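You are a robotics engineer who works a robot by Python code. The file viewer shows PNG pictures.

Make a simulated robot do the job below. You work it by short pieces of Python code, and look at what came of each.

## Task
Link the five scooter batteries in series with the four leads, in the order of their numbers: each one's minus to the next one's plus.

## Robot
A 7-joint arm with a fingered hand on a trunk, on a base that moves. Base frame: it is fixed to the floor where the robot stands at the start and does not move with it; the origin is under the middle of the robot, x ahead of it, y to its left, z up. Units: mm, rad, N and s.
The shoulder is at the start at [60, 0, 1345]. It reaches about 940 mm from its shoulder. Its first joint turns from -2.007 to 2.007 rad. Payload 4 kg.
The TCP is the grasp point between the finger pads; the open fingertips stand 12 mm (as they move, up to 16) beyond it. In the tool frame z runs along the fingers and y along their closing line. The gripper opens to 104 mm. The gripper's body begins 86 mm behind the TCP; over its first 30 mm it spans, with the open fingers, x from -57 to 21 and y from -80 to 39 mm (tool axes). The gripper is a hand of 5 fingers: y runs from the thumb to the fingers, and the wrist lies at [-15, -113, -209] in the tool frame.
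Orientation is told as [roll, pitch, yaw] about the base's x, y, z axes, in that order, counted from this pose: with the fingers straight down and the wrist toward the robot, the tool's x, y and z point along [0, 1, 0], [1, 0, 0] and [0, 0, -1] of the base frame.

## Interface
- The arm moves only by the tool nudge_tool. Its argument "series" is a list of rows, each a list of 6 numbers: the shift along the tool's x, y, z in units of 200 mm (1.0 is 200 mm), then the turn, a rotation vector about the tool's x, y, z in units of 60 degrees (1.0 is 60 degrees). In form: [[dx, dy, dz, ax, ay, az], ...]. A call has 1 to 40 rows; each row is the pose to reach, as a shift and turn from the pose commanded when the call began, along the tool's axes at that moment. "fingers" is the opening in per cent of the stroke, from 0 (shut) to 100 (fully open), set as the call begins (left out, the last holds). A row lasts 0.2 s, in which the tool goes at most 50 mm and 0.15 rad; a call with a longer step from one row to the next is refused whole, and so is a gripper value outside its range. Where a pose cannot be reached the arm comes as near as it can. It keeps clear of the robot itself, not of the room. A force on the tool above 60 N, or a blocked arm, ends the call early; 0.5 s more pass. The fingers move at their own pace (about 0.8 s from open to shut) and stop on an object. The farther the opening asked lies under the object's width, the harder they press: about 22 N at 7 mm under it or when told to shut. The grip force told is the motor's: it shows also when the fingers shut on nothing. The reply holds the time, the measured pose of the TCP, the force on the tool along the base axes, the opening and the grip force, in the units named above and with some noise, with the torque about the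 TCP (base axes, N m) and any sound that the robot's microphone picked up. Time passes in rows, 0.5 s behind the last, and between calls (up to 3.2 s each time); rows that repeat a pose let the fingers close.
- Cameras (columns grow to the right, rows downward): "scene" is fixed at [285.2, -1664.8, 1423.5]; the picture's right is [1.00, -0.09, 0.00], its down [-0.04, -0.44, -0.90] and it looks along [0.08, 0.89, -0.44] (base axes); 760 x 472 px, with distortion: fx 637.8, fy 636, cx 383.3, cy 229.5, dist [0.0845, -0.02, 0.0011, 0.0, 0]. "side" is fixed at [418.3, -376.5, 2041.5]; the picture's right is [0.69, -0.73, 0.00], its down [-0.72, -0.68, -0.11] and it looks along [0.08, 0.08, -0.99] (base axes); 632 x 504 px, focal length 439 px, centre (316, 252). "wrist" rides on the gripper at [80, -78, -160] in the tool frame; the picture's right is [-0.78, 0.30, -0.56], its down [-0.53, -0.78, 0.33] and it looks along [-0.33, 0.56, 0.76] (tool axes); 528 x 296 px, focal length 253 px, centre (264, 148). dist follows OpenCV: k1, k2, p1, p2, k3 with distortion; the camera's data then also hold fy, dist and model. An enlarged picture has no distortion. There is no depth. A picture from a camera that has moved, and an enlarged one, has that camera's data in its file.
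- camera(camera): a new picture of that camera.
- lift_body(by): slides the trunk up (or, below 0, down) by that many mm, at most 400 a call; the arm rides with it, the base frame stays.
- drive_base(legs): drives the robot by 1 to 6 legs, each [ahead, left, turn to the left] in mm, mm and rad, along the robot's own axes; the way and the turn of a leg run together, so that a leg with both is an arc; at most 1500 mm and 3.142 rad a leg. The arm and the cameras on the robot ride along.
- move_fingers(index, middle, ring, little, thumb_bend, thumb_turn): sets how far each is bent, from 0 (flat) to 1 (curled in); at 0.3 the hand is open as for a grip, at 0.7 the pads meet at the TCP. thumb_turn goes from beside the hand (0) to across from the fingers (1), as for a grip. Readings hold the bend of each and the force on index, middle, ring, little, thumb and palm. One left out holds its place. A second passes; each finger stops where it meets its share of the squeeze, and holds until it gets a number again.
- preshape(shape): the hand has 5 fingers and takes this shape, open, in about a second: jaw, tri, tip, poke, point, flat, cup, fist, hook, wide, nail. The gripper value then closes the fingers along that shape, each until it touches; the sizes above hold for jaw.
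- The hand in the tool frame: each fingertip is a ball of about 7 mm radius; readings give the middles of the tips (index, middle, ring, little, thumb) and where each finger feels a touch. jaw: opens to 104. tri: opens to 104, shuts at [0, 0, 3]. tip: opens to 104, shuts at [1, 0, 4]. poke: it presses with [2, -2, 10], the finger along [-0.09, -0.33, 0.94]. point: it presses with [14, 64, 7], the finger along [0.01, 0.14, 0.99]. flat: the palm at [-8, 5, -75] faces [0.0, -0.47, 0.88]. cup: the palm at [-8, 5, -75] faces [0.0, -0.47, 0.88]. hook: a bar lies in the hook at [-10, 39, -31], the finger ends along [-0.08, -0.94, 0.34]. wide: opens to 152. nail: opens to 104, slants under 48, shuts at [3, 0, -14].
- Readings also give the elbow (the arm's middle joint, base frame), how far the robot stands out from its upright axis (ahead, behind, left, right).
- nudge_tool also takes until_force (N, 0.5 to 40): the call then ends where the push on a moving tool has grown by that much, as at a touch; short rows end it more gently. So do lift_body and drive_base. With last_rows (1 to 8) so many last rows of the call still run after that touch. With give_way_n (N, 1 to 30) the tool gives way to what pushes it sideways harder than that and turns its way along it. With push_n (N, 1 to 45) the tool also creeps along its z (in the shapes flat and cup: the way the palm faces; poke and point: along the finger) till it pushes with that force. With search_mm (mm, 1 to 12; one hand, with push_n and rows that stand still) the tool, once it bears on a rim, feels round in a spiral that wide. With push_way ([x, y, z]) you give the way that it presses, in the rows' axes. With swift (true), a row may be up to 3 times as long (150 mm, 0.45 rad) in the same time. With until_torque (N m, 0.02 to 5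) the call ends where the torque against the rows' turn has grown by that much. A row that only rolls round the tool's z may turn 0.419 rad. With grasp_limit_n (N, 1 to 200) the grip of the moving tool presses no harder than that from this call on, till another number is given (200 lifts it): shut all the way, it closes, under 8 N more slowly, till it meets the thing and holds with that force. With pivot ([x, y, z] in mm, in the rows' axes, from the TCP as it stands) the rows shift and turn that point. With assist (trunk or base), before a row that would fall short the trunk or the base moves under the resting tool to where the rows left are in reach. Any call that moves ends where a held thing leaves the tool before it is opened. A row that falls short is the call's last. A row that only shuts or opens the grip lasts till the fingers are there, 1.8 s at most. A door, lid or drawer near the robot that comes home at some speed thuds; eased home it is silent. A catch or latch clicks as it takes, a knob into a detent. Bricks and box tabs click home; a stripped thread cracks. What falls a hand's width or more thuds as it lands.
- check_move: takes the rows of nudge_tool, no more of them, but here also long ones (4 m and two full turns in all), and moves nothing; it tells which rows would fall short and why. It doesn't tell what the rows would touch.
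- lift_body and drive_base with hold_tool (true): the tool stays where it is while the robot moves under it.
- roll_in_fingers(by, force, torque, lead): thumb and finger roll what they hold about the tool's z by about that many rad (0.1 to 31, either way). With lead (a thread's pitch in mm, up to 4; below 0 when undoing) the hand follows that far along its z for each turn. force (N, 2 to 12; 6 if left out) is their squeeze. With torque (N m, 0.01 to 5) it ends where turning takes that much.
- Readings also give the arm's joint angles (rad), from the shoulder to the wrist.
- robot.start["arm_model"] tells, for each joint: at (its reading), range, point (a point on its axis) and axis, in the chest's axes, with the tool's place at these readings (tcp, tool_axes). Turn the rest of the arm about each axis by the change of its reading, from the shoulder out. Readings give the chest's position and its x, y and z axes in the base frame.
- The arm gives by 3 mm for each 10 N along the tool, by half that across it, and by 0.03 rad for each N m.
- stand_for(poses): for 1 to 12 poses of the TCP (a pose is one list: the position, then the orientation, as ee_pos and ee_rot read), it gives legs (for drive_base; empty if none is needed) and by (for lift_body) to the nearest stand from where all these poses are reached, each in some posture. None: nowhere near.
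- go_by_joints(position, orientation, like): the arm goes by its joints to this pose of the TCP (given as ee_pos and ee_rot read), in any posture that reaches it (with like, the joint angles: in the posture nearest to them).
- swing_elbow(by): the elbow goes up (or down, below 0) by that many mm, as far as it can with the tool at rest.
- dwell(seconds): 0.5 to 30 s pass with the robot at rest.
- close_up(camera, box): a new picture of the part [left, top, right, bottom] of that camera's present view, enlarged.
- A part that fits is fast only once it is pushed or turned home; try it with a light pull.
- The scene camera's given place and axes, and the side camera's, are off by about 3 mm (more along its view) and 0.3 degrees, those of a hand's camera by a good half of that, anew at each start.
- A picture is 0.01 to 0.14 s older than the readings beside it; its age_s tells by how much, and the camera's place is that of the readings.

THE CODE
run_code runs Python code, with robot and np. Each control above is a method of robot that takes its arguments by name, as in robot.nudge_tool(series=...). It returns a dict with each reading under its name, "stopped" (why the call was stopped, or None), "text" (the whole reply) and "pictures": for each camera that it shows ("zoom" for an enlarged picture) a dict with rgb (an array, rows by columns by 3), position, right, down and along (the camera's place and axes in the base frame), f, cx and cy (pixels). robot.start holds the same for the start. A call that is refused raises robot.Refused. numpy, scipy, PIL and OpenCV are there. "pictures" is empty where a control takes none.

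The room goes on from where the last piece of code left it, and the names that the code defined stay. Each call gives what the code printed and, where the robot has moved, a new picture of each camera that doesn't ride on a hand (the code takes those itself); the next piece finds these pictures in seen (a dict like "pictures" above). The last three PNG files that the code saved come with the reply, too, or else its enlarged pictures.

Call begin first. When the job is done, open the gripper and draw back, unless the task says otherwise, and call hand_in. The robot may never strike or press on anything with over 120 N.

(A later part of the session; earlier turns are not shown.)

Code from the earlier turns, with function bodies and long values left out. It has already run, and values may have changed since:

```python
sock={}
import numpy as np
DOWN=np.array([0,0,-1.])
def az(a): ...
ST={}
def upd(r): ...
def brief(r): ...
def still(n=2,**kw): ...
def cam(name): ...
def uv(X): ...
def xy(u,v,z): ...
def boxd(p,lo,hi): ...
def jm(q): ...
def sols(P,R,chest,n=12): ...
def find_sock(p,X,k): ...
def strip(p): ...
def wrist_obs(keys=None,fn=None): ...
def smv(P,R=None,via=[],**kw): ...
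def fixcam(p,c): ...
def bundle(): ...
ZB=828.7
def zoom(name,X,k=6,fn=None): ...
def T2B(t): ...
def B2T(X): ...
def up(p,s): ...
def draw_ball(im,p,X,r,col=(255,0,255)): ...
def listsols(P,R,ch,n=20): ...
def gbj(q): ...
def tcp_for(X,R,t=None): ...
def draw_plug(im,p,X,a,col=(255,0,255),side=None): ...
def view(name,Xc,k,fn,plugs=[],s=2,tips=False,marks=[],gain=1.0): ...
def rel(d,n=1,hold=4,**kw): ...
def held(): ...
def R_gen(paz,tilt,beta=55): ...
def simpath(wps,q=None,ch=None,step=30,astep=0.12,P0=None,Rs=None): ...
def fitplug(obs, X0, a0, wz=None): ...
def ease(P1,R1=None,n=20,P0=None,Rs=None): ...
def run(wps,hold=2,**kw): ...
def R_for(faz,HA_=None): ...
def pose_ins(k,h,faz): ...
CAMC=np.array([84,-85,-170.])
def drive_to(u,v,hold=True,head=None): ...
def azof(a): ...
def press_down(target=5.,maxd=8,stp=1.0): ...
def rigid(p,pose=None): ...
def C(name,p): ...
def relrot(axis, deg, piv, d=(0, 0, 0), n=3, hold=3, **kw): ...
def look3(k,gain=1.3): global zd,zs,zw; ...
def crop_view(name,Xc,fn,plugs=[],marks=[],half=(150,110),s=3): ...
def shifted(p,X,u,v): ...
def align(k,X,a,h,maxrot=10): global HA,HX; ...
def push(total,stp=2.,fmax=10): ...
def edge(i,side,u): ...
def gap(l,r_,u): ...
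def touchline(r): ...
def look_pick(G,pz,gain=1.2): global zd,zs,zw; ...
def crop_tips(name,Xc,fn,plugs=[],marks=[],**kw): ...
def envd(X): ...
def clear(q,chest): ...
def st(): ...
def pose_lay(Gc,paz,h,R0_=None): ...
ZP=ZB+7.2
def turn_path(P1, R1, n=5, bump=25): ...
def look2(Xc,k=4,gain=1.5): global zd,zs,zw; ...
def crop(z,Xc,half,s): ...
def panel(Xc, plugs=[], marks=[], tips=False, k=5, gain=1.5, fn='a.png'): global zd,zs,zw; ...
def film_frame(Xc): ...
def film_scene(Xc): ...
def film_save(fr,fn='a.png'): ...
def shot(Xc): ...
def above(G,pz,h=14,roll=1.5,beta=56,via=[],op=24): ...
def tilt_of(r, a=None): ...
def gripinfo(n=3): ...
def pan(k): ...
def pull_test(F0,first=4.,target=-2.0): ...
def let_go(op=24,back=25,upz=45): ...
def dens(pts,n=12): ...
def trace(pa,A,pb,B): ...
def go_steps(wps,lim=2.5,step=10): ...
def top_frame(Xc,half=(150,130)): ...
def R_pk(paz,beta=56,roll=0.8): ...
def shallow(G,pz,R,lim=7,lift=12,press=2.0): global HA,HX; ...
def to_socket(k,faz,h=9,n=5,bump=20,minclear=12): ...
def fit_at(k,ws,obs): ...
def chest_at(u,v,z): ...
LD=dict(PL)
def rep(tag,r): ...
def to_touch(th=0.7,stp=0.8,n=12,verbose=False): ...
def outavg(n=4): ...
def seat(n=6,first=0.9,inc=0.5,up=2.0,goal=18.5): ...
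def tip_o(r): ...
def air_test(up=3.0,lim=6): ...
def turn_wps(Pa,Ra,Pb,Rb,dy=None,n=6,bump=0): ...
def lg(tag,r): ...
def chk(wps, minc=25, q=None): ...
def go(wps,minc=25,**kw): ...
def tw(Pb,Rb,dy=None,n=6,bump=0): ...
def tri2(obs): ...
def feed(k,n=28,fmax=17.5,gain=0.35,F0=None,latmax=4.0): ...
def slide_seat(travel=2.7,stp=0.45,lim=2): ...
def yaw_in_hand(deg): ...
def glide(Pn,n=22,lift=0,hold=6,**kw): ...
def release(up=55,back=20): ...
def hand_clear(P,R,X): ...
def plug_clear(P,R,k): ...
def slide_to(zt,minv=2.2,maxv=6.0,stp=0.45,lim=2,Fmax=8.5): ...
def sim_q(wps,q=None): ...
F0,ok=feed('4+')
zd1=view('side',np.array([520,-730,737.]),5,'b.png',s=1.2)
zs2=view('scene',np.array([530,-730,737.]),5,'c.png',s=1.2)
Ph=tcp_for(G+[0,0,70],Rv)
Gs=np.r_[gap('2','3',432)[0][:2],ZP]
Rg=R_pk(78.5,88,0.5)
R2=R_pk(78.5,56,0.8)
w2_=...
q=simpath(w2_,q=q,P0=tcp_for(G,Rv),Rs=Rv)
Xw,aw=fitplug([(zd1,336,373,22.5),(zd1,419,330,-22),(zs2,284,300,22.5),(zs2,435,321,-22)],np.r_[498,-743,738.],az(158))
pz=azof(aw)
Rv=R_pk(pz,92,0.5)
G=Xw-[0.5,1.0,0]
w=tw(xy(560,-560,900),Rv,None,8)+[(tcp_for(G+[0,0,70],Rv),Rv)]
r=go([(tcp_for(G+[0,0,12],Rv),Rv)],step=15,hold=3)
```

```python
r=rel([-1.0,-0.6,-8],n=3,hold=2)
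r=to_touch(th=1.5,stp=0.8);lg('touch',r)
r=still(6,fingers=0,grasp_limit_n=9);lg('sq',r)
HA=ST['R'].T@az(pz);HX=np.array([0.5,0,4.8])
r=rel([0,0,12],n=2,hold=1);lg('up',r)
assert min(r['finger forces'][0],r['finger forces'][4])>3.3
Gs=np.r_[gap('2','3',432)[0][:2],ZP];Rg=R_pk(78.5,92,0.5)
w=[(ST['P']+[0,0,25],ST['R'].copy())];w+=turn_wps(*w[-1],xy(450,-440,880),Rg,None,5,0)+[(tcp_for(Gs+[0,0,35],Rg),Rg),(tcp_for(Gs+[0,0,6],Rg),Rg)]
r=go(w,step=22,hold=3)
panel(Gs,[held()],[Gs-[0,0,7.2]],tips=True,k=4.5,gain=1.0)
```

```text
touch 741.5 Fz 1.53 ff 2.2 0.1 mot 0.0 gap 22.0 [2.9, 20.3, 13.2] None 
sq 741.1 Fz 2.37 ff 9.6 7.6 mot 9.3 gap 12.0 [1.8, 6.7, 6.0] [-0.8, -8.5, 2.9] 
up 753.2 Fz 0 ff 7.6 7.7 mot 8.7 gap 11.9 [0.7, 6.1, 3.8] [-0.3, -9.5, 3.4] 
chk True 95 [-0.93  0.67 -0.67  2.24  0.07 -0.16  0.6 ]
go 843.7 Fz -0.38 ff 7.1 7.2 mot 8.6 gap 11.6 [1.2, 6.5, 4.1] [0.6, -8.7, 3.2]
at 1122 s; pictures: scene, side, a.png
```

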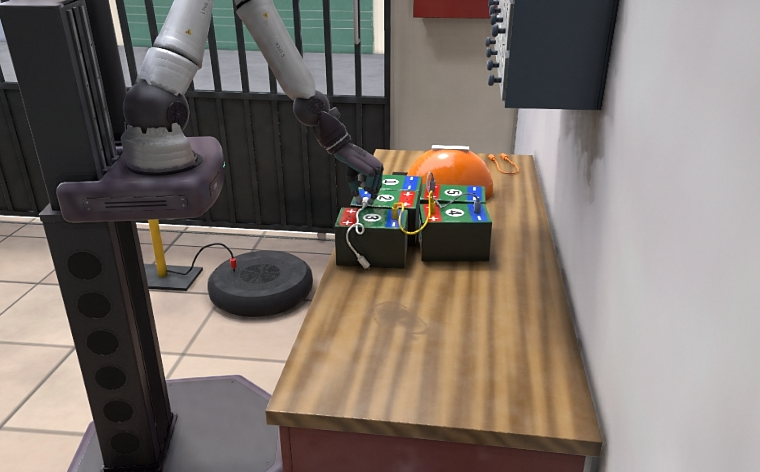

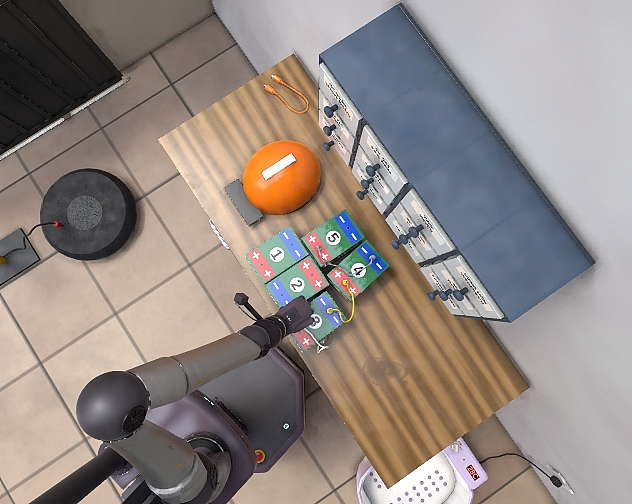

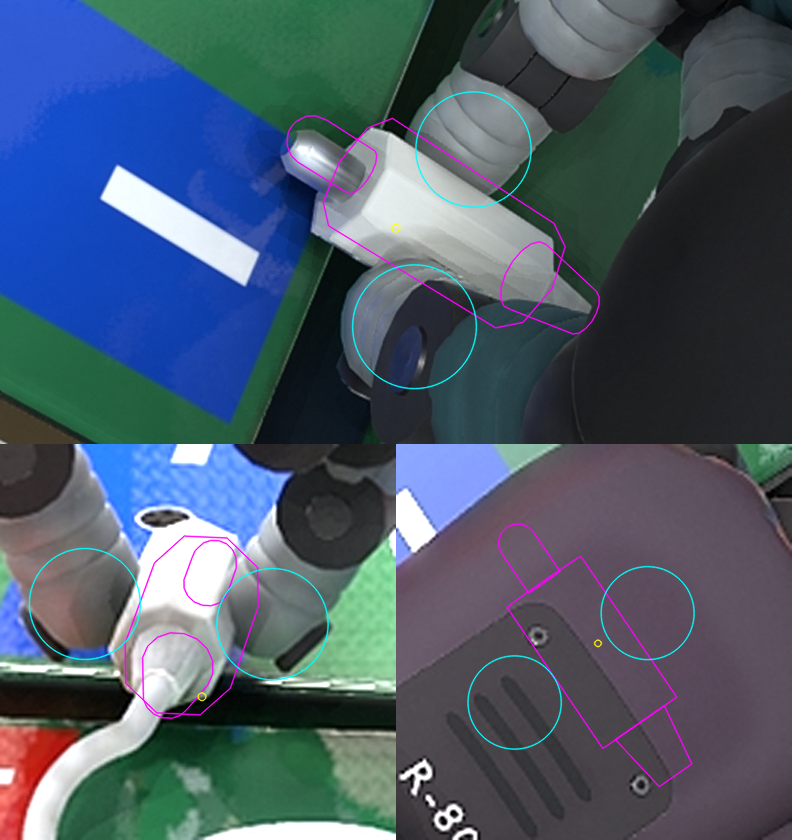

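```python
r=still(1,fingers=0,grasp_limit_n=2)
r=to_touch(th=1.0,stp=0.6);lg('contact',r)
axp=np.cross(az(78.5),DOWN)
print('z before',ST['R'][:,2])
for i in range(4):
    Fz=r['mean force'][2];dz=float(np.clip((Fz-1.8)*0.3,-0.6,0.8))
    r=relrot(axp,-9,[0.7,0,4.2],d=[0,0,dz],n=3,hold=3);lg('piv',r)
    if r['stopped'] or r['mean force'][2]>7:break
print('z after',ST['R'][:,2])
HA=ST['R'].T@az(78.5);HX=np.array([0.8,0,3.9])
panel(Gs,[held()],[Gs-[0,0,7.2]],tips=True,k=4.5,gain=1.0)
```

```text
contact 840.3 Fz 1.44 ff 2.2 2.1 mot 1.7 gap 11.0 [1.2, 6.5, 5.2] [-0.3, -9.1, 4.9] 
z before [-0.02 -0.04 -1.  ]
piv 840.6 Fz 2.01 ff 2.3 2.3 mot 2.4 gap 11.1 [1.5, 5.8, 5.4] [-0.5, -9.0, 4.1] 
piv 839.4 Fz 1.47 ff 2.4 2.3 mot 1.7 gap 11.1 [1.1, 6.2, 4.4] [0.0, -8.2, 3.9] 
piv 840.2 Fz 1.39 ff 2.1 2.6 mot 2.4 gap 11.1 [1.0, 5.8, 3.7] [0.0, -8.8, 3.3] 
piv 839.6 Fz 0.19 ff 2.1 2.3 mot 2.1 gap 11.0 [1.1, 5.6, 4.1] [0.1, -8.2, 5.0] 
z after [ 0.1   0.54 -0.83]
at 1134 s; pictures: scene, side, a.png
```

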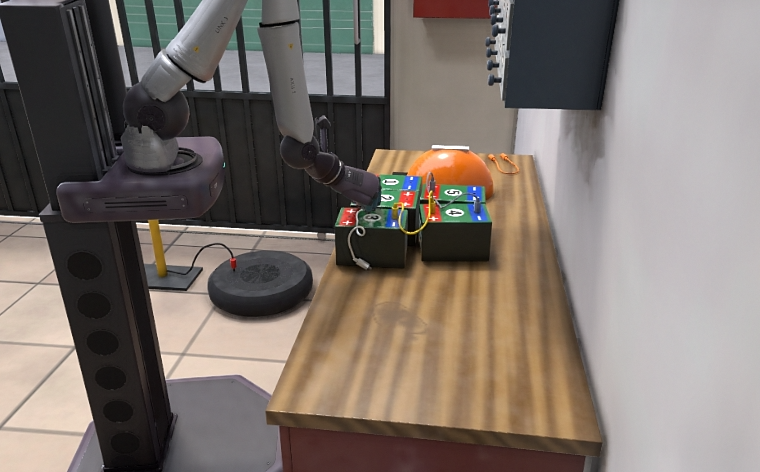

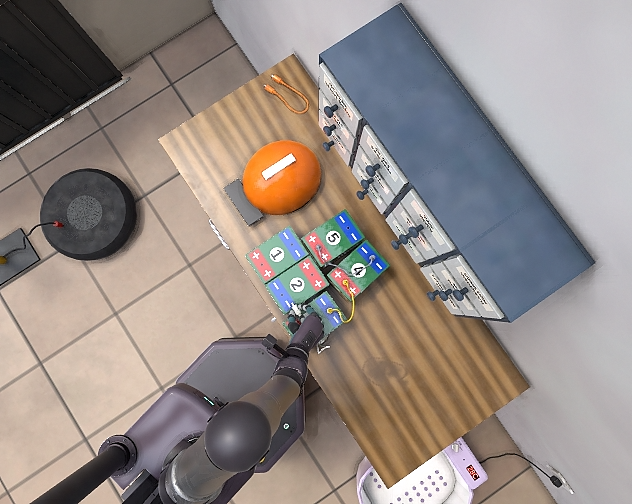

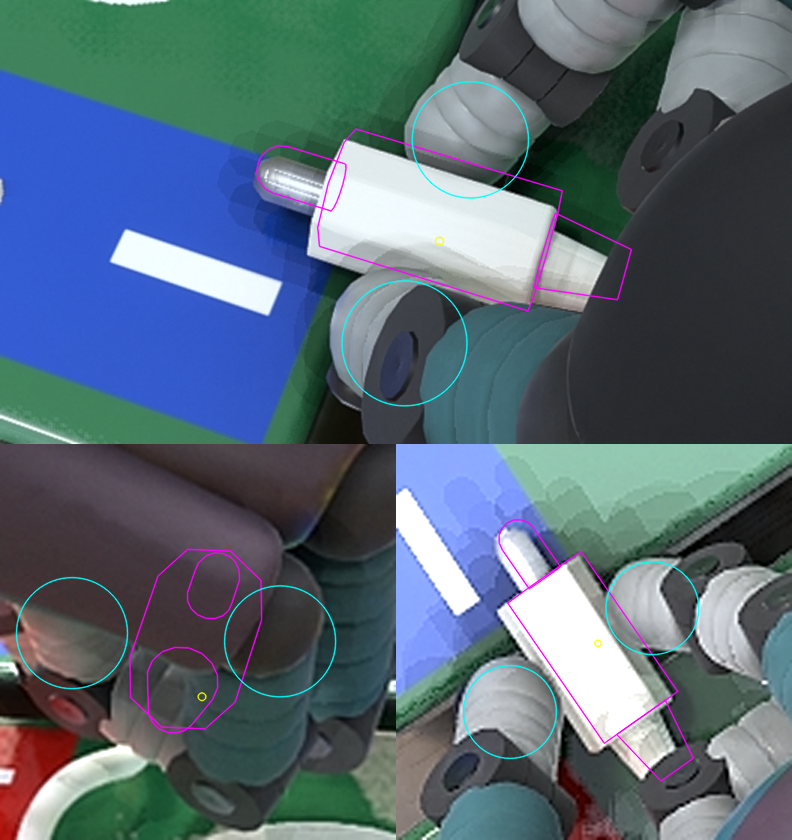

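```python
r=slide_to(838.4,minv=1.8,maxv=4.0)
r=rel([0,0,0.8],n=1,hold=2);lg('unload',r)
r=still(5,fingers=0,grasp_limit_n=200);lg('sq',r)
r=rel([0,0,5],n=2,hold=2);lg('up',r)
for i in range(2): r=still(5,fingers=0,grasp_limit_n=200);lg('hold',r);print(tip_o(r))
HA=yaw_in_hand(0);HX=np.array([0.8,-0.8,3.9])+HA*0.8+np.array([0.56,0,-0.83])*0.5
view('wrist',held()[0],4.5,'a.png',[held()],s=1.5,gain=0.9)
zs=view('scene',xy(440,-340,800),5,'b.png',s=1.2)
```

```text
contact 839.4 Fz 1.18 ff 2.2 2.2 mot 2.2 gap 11.0 [0.9, 6.1, 3.5] [0.2, -9.3, 3.9] 
0.45 839.1 F 1.58 N 2.2 ratio 0.72 (2.7, 14.6) [1.6, 5.9, 4.2] [-0.2, -8.6, 3.3]
0.90 837.1 F 3.06 N 3.0 ratio 1.04 (3.4, 18.4) [1.7, 9.5, 6.3] [-0.3, -8.4, 2.7]
unload 837.7 Fz 1.74 ff 2.1 2.5 mot 1.9 gap 11.1 [0.9, 6.6, 3.2] [0.0, -9.7, 3.3] 
sq 837.9 Fz 0.48 ff 21.3 21.4 mot 22.1 gap 8.2 [0.7, 6.7, 3.1] [-1.3, -8.1, 2.9] 
up 842.0 Fz 0.06 ff 21.1 21.2 mot 22.2 gap 7.8 [1.5, 6.3, 4.7] [-0.7, -8.4, 3.4] 
hold 842.1 Fz -0.16 ff 20.7 20.8 mot 22.0 gap 7.7 [1.4, 5.7, 4.6] [0.1, -9.5, 3.5] 
(3.0, 15.3)
hold 842.1 Fz -0.19 ff 20.6 20.7 mot 21.5 gap 7.7 [1.7, 6.0, 3.9] [-0.5, -8.9, 3.1] 
(2.6, 15.1)
at 1143 s; pictures: scene, side, a.png, b.png
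```

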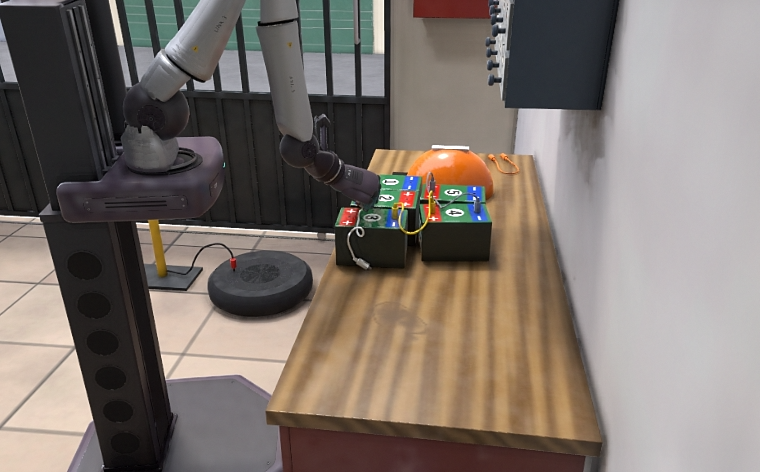

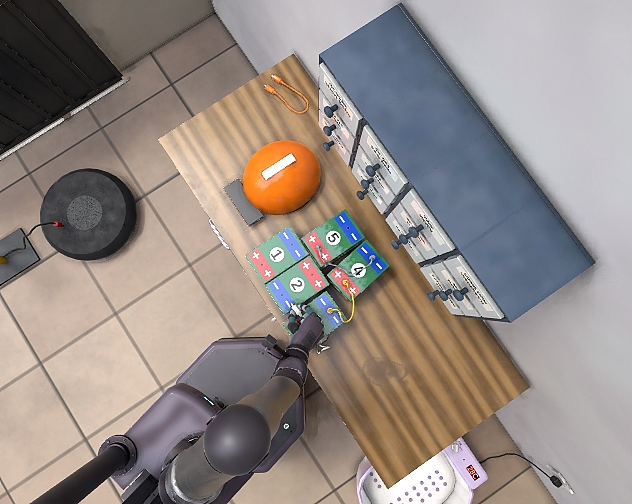

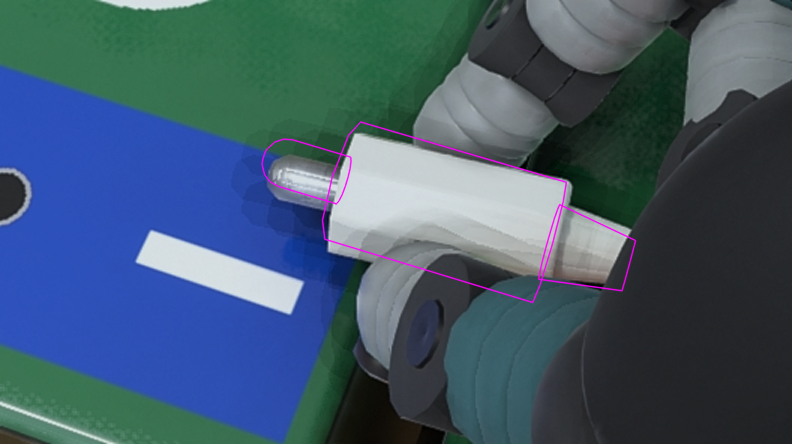

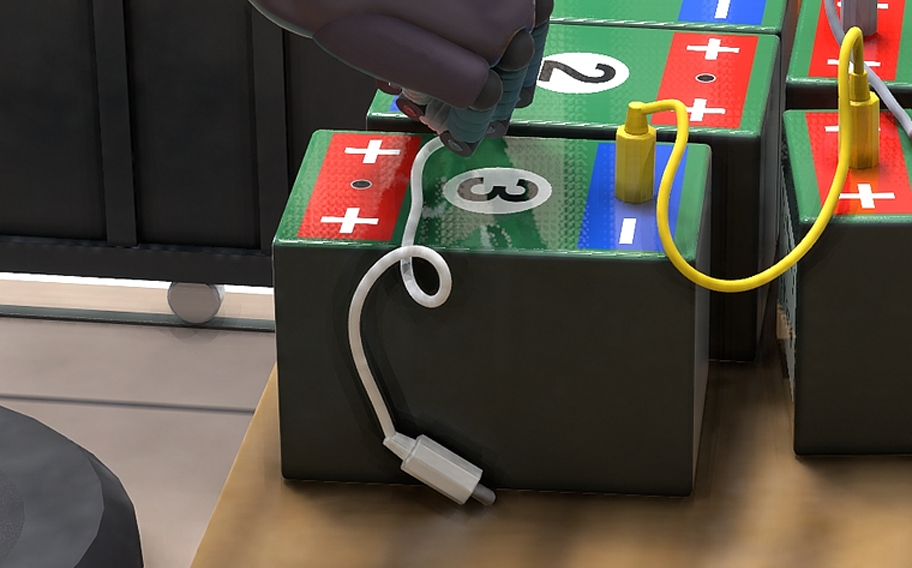

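```python
r=still(1,fingers=0,grasp_limit_n=12)
HA=yaw_in_hand(-4);HX=np.array([0.8,-1.0,3.9])+HA*(-0.3)+np.array([0.56,0,-0.83])*0.5
for faz in (-60,-45,-30,-15,0,10,20,30):
    P,R_=pose_ins('2+',-11,faz);print(faz,[round(plug_clear(P,R_,k)) for k in ('3-','4+','5+')],uv(P+R_@CAMC).round())
Pa_=ST['P']+[0,0,30];Ra_=ST['R'].copy()
for fm in (-80,-50,-20):
    Rm=R_for(fm);Rf=R_for(10)
    wA=[(Pa_,Ra_)]+turn_wps(Pa_,Ra_,xy(460,-290,940),Rm,None,6,10)
    wB=turn_wps(*wA[-1],xy(450,-350,1000),Rf,None,4)+[(xy(450,-380,1100),Rf)]
    print(fm,sim_q(wA+wB),sim_q(wA+wB+[(xy(440,-100,1100),Rf),(xy(480,-180,950),Rf),pose_ins('2+',-11,10)]))
```

```text
-60 [82, 77, 30] [ 327. -127.  863.]
-45 [74, 74, 37] [ 312. -179.  863.]
-30 [63, 70, 45] [ 311. -234.  863.]
-15 [51, 68, 51] [ 325. -286.  863.]
0 [32, 64, 54] [ 351. -334.  863.]
10 [20, 57, 56] [ 376. -361.  863.]
20 [10, 49, 58] [ 404. -383.  863.]
30 [3, 42, 60] [ 436. -401.  863.]
-80 (True, 93, np.float64(0.0), array([-0.65,  0.66, -1.61,  2.14, -1.54, -1.95, -0.26])) (True, 14, np.float64(0.0), array([-0.79,  1.36, -1.02,  2.02, -0.61, -1.75, -0.32]))
-50 (True, 93, np.float64(0.14), array([-0.65,  0.66, -1.61,  2.14, -1.54, -1.95, -0.26])) (True, 14, np.float64(0.14), array([-0.79,  1.36, -1.02,  2.02, -0.61, -1.75, -0.32]))
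-20 (True, 93, np.float64(0.22), array([-0.5 ,  0.23, -1.23,  2.14, -1.78, -1.51, -0.22])) (True, 14, np.float64(0.22), array([-0.52,  1.07, -0.67,  2.02, -0.87, -1.48, -0.6 ]))
at 1144 s; pictures: scene, side
```

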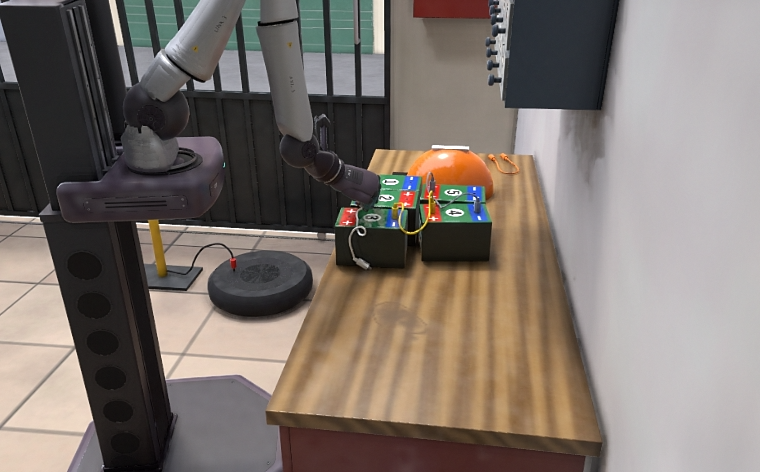

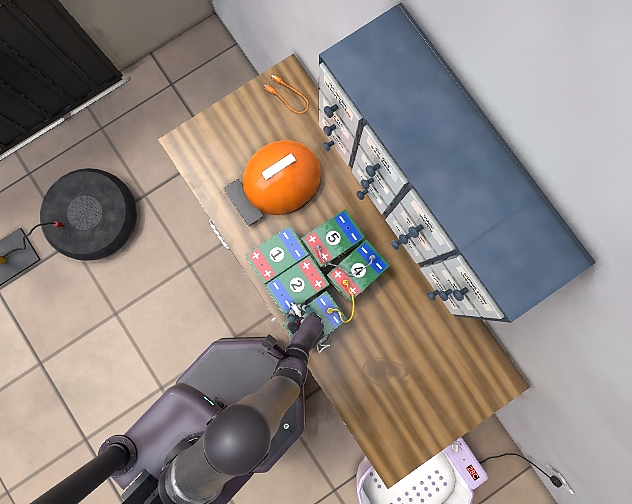

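```python
Rf=R_for(-8)
wA=[(Pa_,Ra_)]+turn_wps(Pa_,Ra_,xy(445,-320,940),Rf,None,8,10)
wB=[(xy(440,-375,1000),Rf),(xy(440,-380,1095),Rf)]
print(sim_q(wA+wB+[(xy(440,-100,1100),Rf),(xy(480,-180,950),Rf),pose_ins('2+',-11,-8)]))
r=go(wA,hold=0,astep=0.12)
r=go(wB,step=20,hold=5);st()
view('wrist',held()[0],4.5,'a.png',[held()],s=1.2,gain=1.2)
zs=view('scene',ST['P']+[0,0,-130],2.6,'b.png',s=1.2)
zd=view('side',ST['P']+[0,0,-120],3.5,'c.png',s=1.2)
```

```text
(True, 36, np.float64(0.26), array([-0.29,  0.89, -0.22,  2.14, -0.56, -1.13, -0.89]))
chk True 93 [-0.18  0.5  -0.52  2.47 -1.01 -1.22 -0.78]
go 941.5 Fz 0 ff 11.6 11.5 mot 12.3 gap 9.8 [1.4, 5.5, 3.6] [0.0, -9.3, 3.3] 
chk True 169 [-0.13 -0.13 -0.65  2.34 -1.74 -0.94 -0.09]
go 1094.3 Fz -0.22 ff 11.4 11.4 mot 12.0 gap 9.9 [0.7, 6.2, 3.8] [-0.4, -8.9, 2.5] 
q [-0.11 -0.13 -0.63  2.34 -1.74 -0.94 -0.09] chest [ -96.8 -439.1 1083.3    0. ] clear 281
at 1155 s; pictures: scene, side, a.png, b.png, c.png
```

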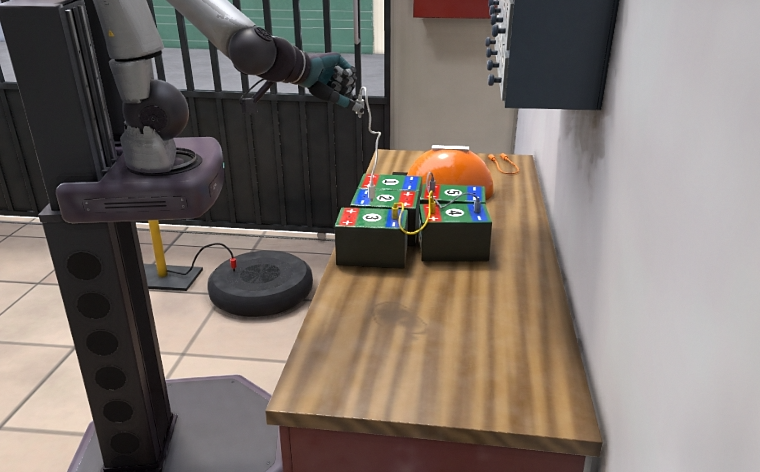

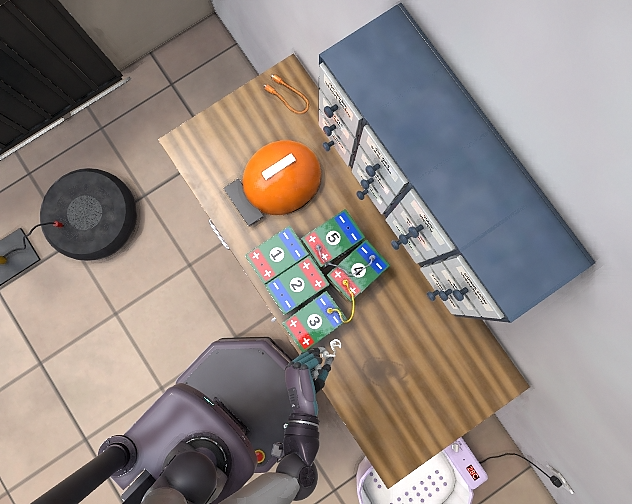

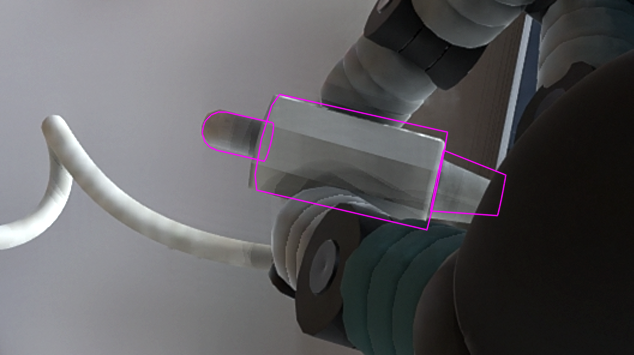

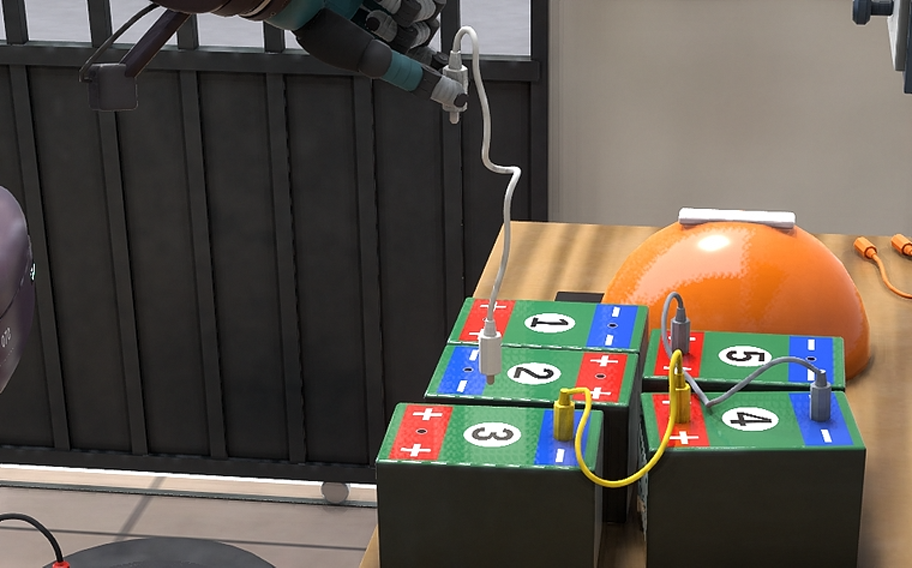

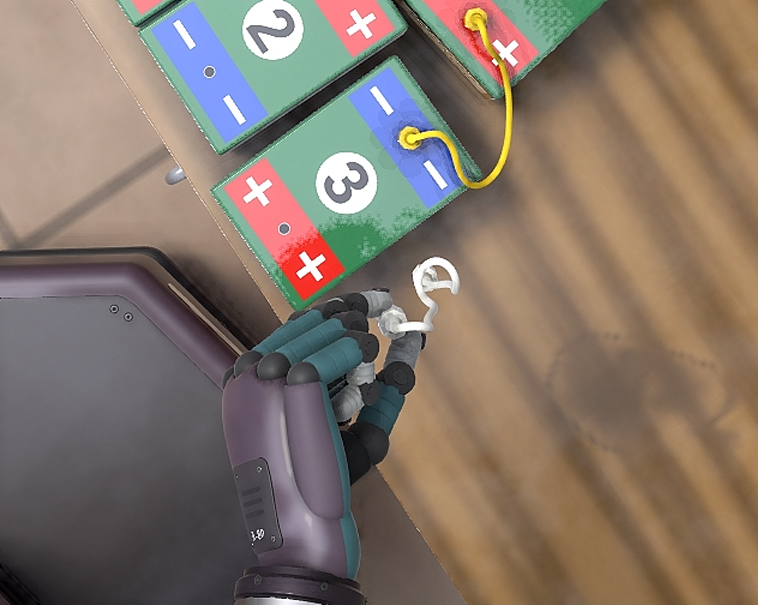

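```python
Bc=tri2([(zs,490,320),(zd,430,279)]);dB=Bc-[0,0,44.5]-ST['P'];print(Bc,'tip from TCP',dB)
assert -290<dB[2]<-170 and np.hypot(dB[0],dB[1])<60
Pn=xy(442,-90,ZB+14)-dB*[0.9,0.9,1];print(uv(Pn))
r=glide(Pn,20,15);st()
zs=view('scene',xy(468,-160,880),3.5,'b.png',s=1.2)
zd=view('side',xy(468,-160,ZB),4,'c.png',s=1.2)
```

```text
[ 369.08 -479.99  942.72] tip from TCP [  23.08  -13.79 -196.08]
[ 418.89  -82.36 1038.78]
chk True 248 [-0.58  0.2   0.01  2.23 -0.06 -0.44 -1.09]
go 1038.6 Fz -0.43 ff 11.1 11.1 mot 11.7 gap 8.9 [1.5, 6.3, 4.2] [0.9, -8.8, 2.0] 
q [-0.56  0.21  0.03  2.22 -0.05 -0.44 -1.1 ] chest [ -96.3 -437.6 1084.2    0. ] clear 248
at 1163 s; pictures: scene, side, b.png, c.png
```

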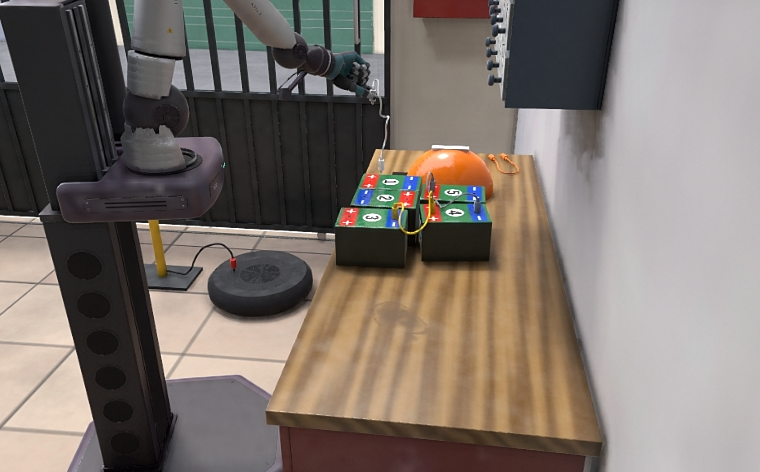

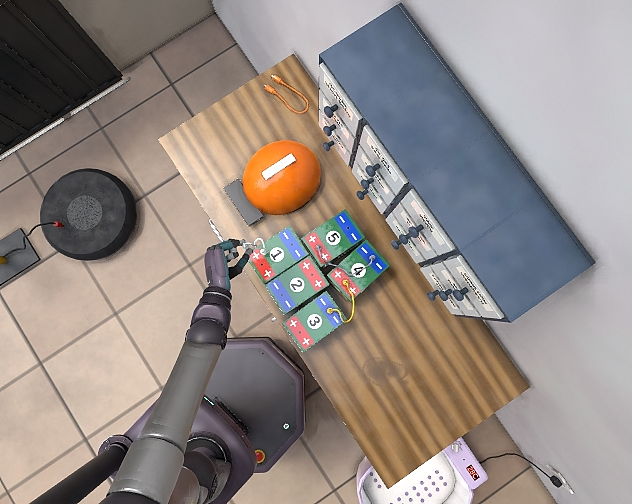

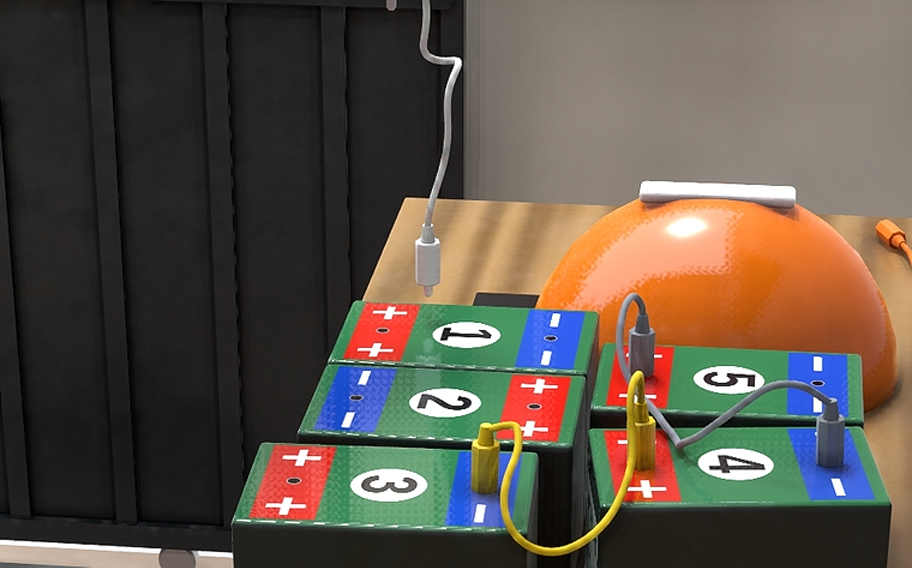

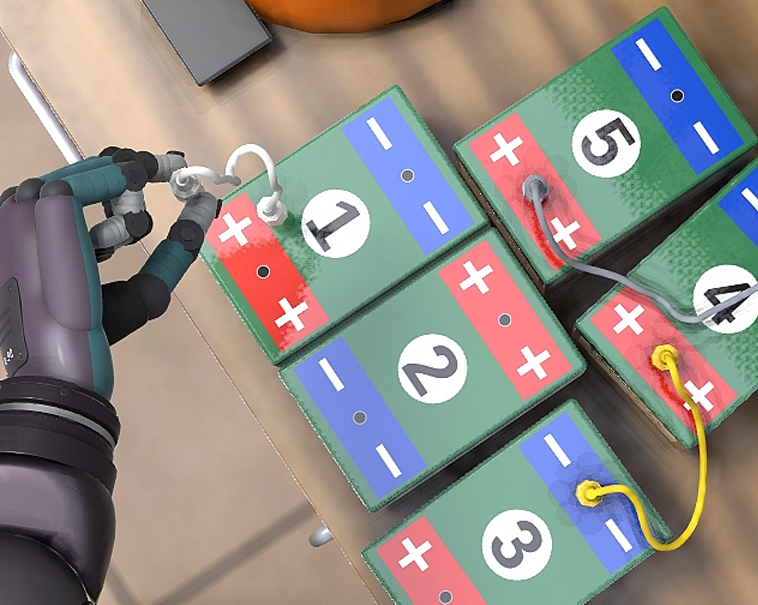

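```python
Rn=ST['R'].copy()
wps=[(xy(421,-80,1022),Rn),(xy(432,-118,1010),Rn),(xy(450,-160,985),Rn),(xy(475,-195,955),Rn)]
r=go(wps,step=11,hold=3);print(uv(ST['P']))
zs=view('scene',xy(480,-160,870),4.5,'b.png',s=1.2)
zd=view('side',xy(480,-160,ZB),4.5,'c.png',s=1.2)
```

```text
chk True 149 [-0.2   0.44 -0.04  2.31 -0.61 -0.83 -0.87]
go 955.8 Fz -0.21 ff 10.8 11.0 mot 12.2 gap 8.9 [1.0, 5.6, 3.8] [1.7, -8.7, 2.6] 
[ 474.81 -196.58  955.8 ]
at 1169 s; pictures: scene, side, b.png, c.png
```

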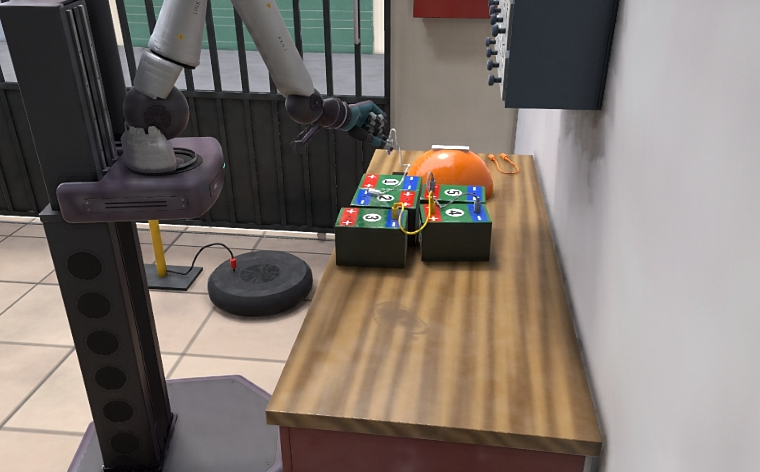

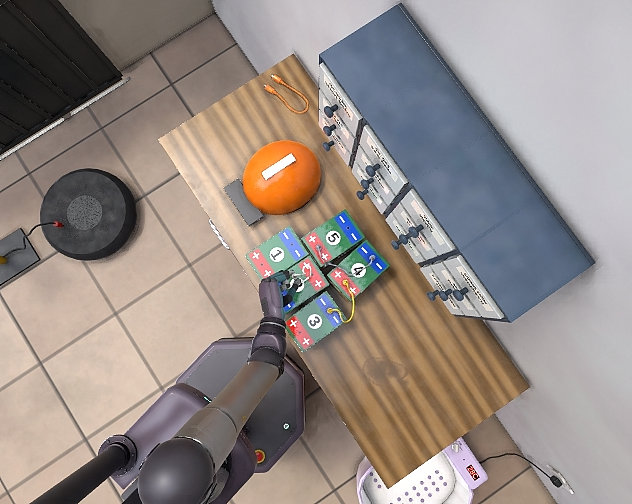

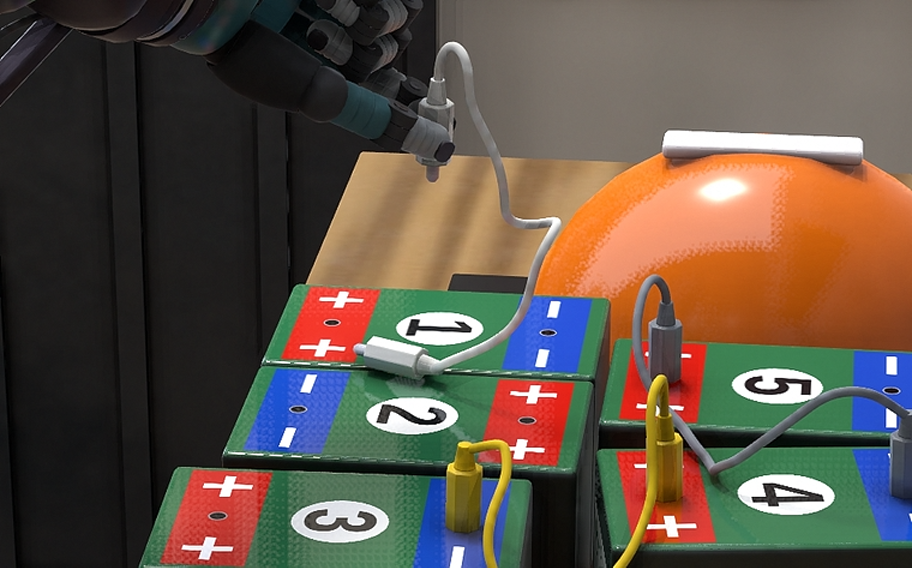

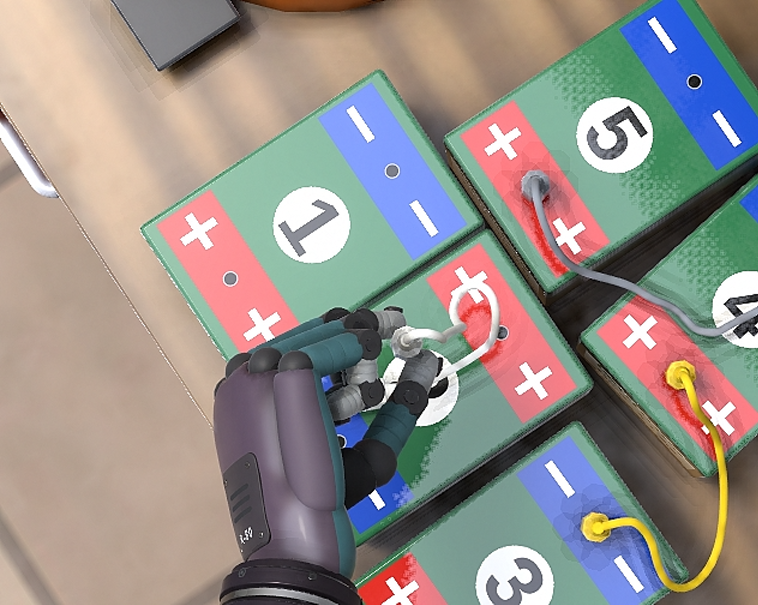

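```python
Rf=R_for(8)
Pe,Re=pose_ins('2+',45,8)
wps=tw(xy(505,-185,935),Rf,None,3)+[(Pe,Re)]
r=go(wps,step=10,hold=3);print(uv(ST['P']))
zs=view('scene',xy(500,-180,860),5,'b.png',s=1.2)
zd=view('side',xy(500,-180,ZB),5,'c.png',s=1.2)
view('wrist',sock['2+']+[0,0,20],2.2,'a.png',[held()],marks=[sock['2+']],s=1.4,gain=1.2);
```

```text
chk True 70 [-0.04  0.72 -0.12  2.08 -1.12 -1.04 -0.75]
go 898.7 Fz 0.1 ff 11.0 11.0 mot 11.5 gap 8.9 [0.0, 5.6, 3.4] [0.8, -8.4, 3.5] 
[ 516.62 -206.34  898.7 ]
at 1173 s; pictures: scene, side, b.png, c.png, a.png
```

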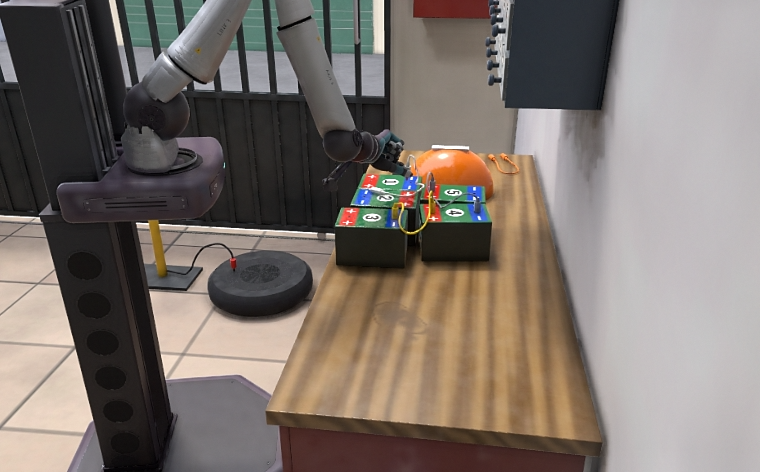

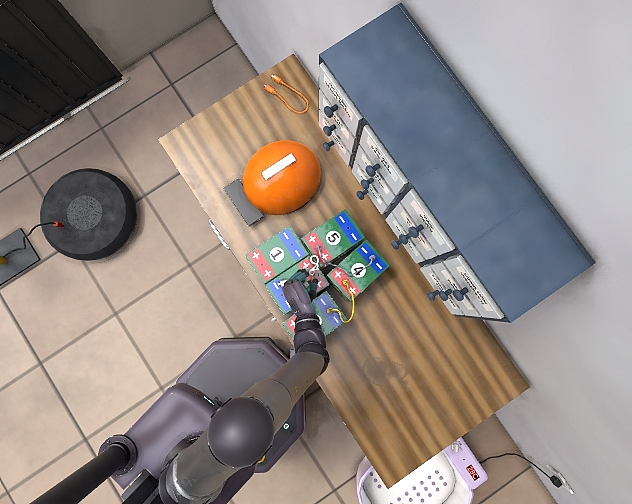

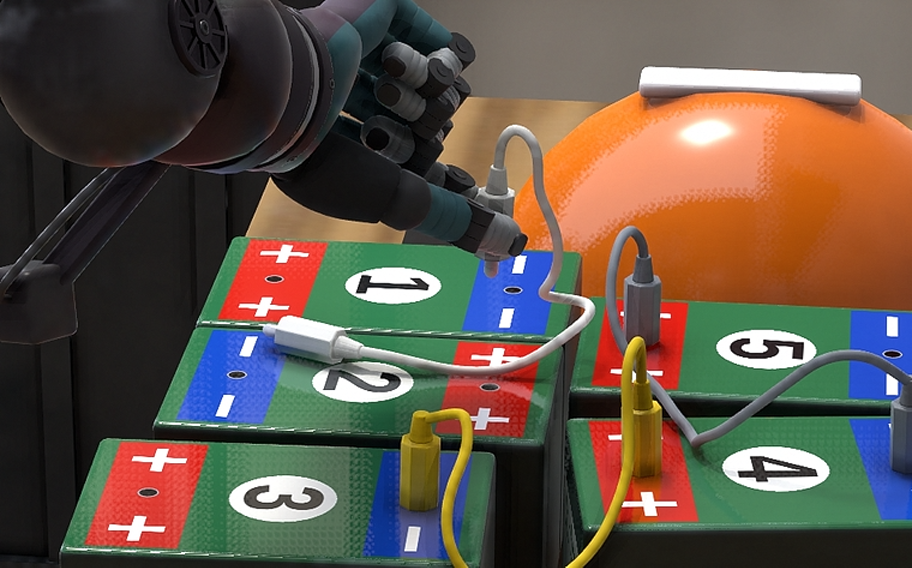

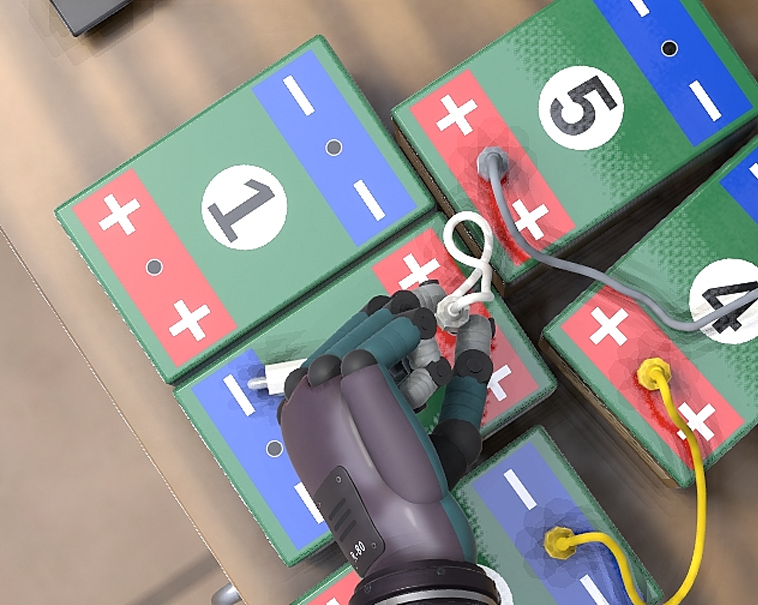

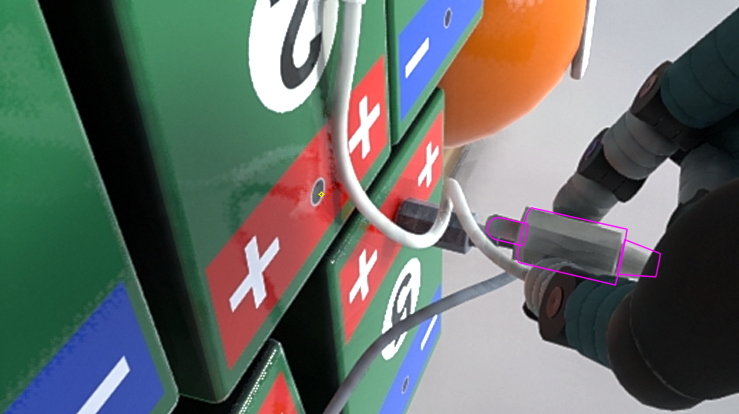

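```python
Pe,Re=pose_ins('2+',14,8);Pe=Pe+xy(0,-14,0)
r=go([(Pe,Re)],step=8,hold=3,minc=15);print(uv(ST['P']),plug_clear(ST['P'],ST['R'],'3-'))
zs=view('scene',xy(500,-190,845),6,'b.png',s=1.2)
view('wrist',sock['2+']+[0,0,10],2.5,'a.png',[held()],marks=[sock['2+']],s=1.4,gain=1.2);
```

```text
chk True 40 [-0.01  0.81 -0.13  2.07 -1.1  -1.1  -0.82]
go 868.3 Fz -0.32 ff 11.0 11.0 mot 12.6 gap 8.9 [1.0, 6.0, 3.4] [1.5, -9.3, 2.8] 
[ 515.19 -224.79  868.3 ] 23.80687751372504
at 1175 s; pictures: scene, side, b.png, a.png
```

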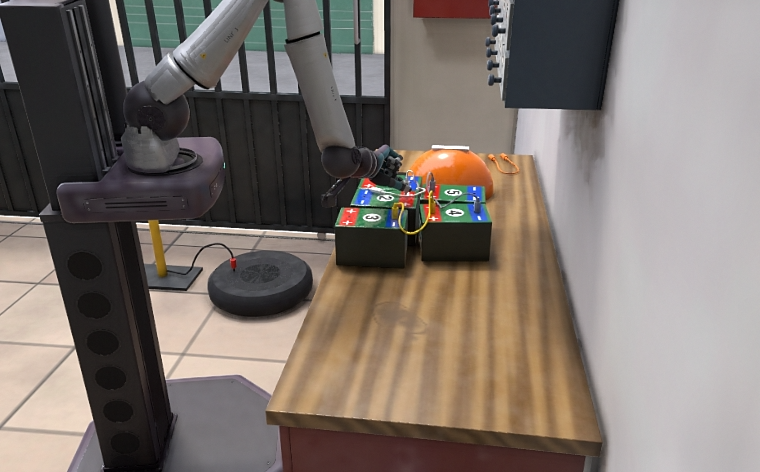

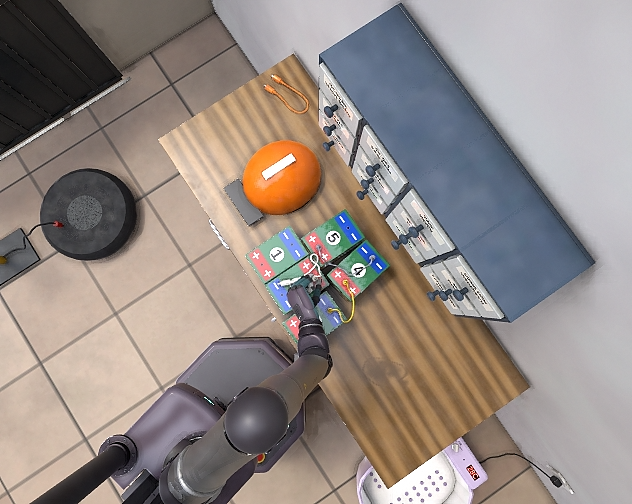

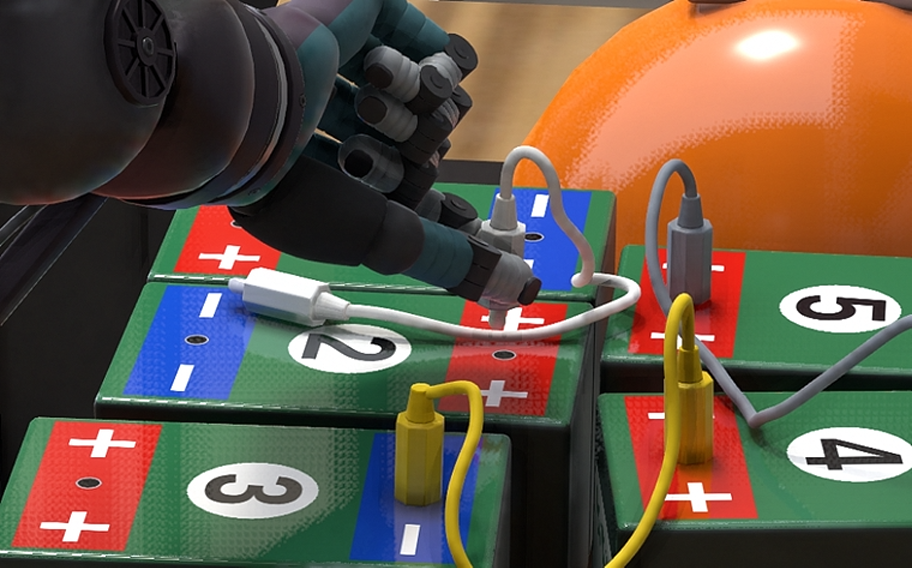

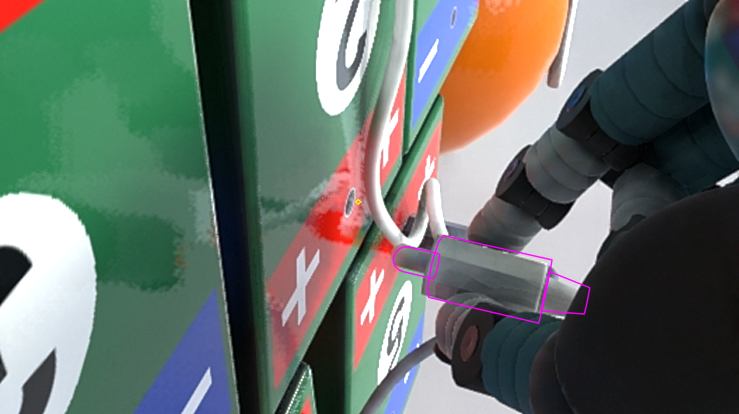

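```python
r=rel([0,0,-11.5],n=3,hold=2);lg('low',r)
r=rel(xy(0,38,0),n=8,hold=3);lg('swept',r);print(r['mean force'])
Pe,Re=pose_ins('2+',7,8)
r=go([(Pe+[0,0,-3],Re),(Pe,Re)],step=6,hold=3,minc=12)
pan('2+')
zs_=view('scene',xy(500,-190,845),6,'b.png',s=1.2)
```

```text
low 857.0 Fz -0.54 ff 11.0 11.0 mot 11.8 gap 8.9 [1.3, 6.5, 3.8] [0.8, -9.0, 3.1] 
swept 857.3 Fz 0.11 ff 11.1 11.1 mot 11.5 gap 8.9 [0.9, 6.5, 4.0] [1.0, -9.3, 2.7] 
[0.09, -0.28, 0.11]
chk True 30 [-0.03  0.83 -0.11  2.06 -1.06 -1.09 -0.84]
go 860.7 Fz 0.12 ff 11.1 10.9 mot 12.0 gap 8.9 [0.8, 5.2, 4.3] [0.8, -8.7, 3.1]
at 1180 s; pictures: scene, side, a.png, b.png
```

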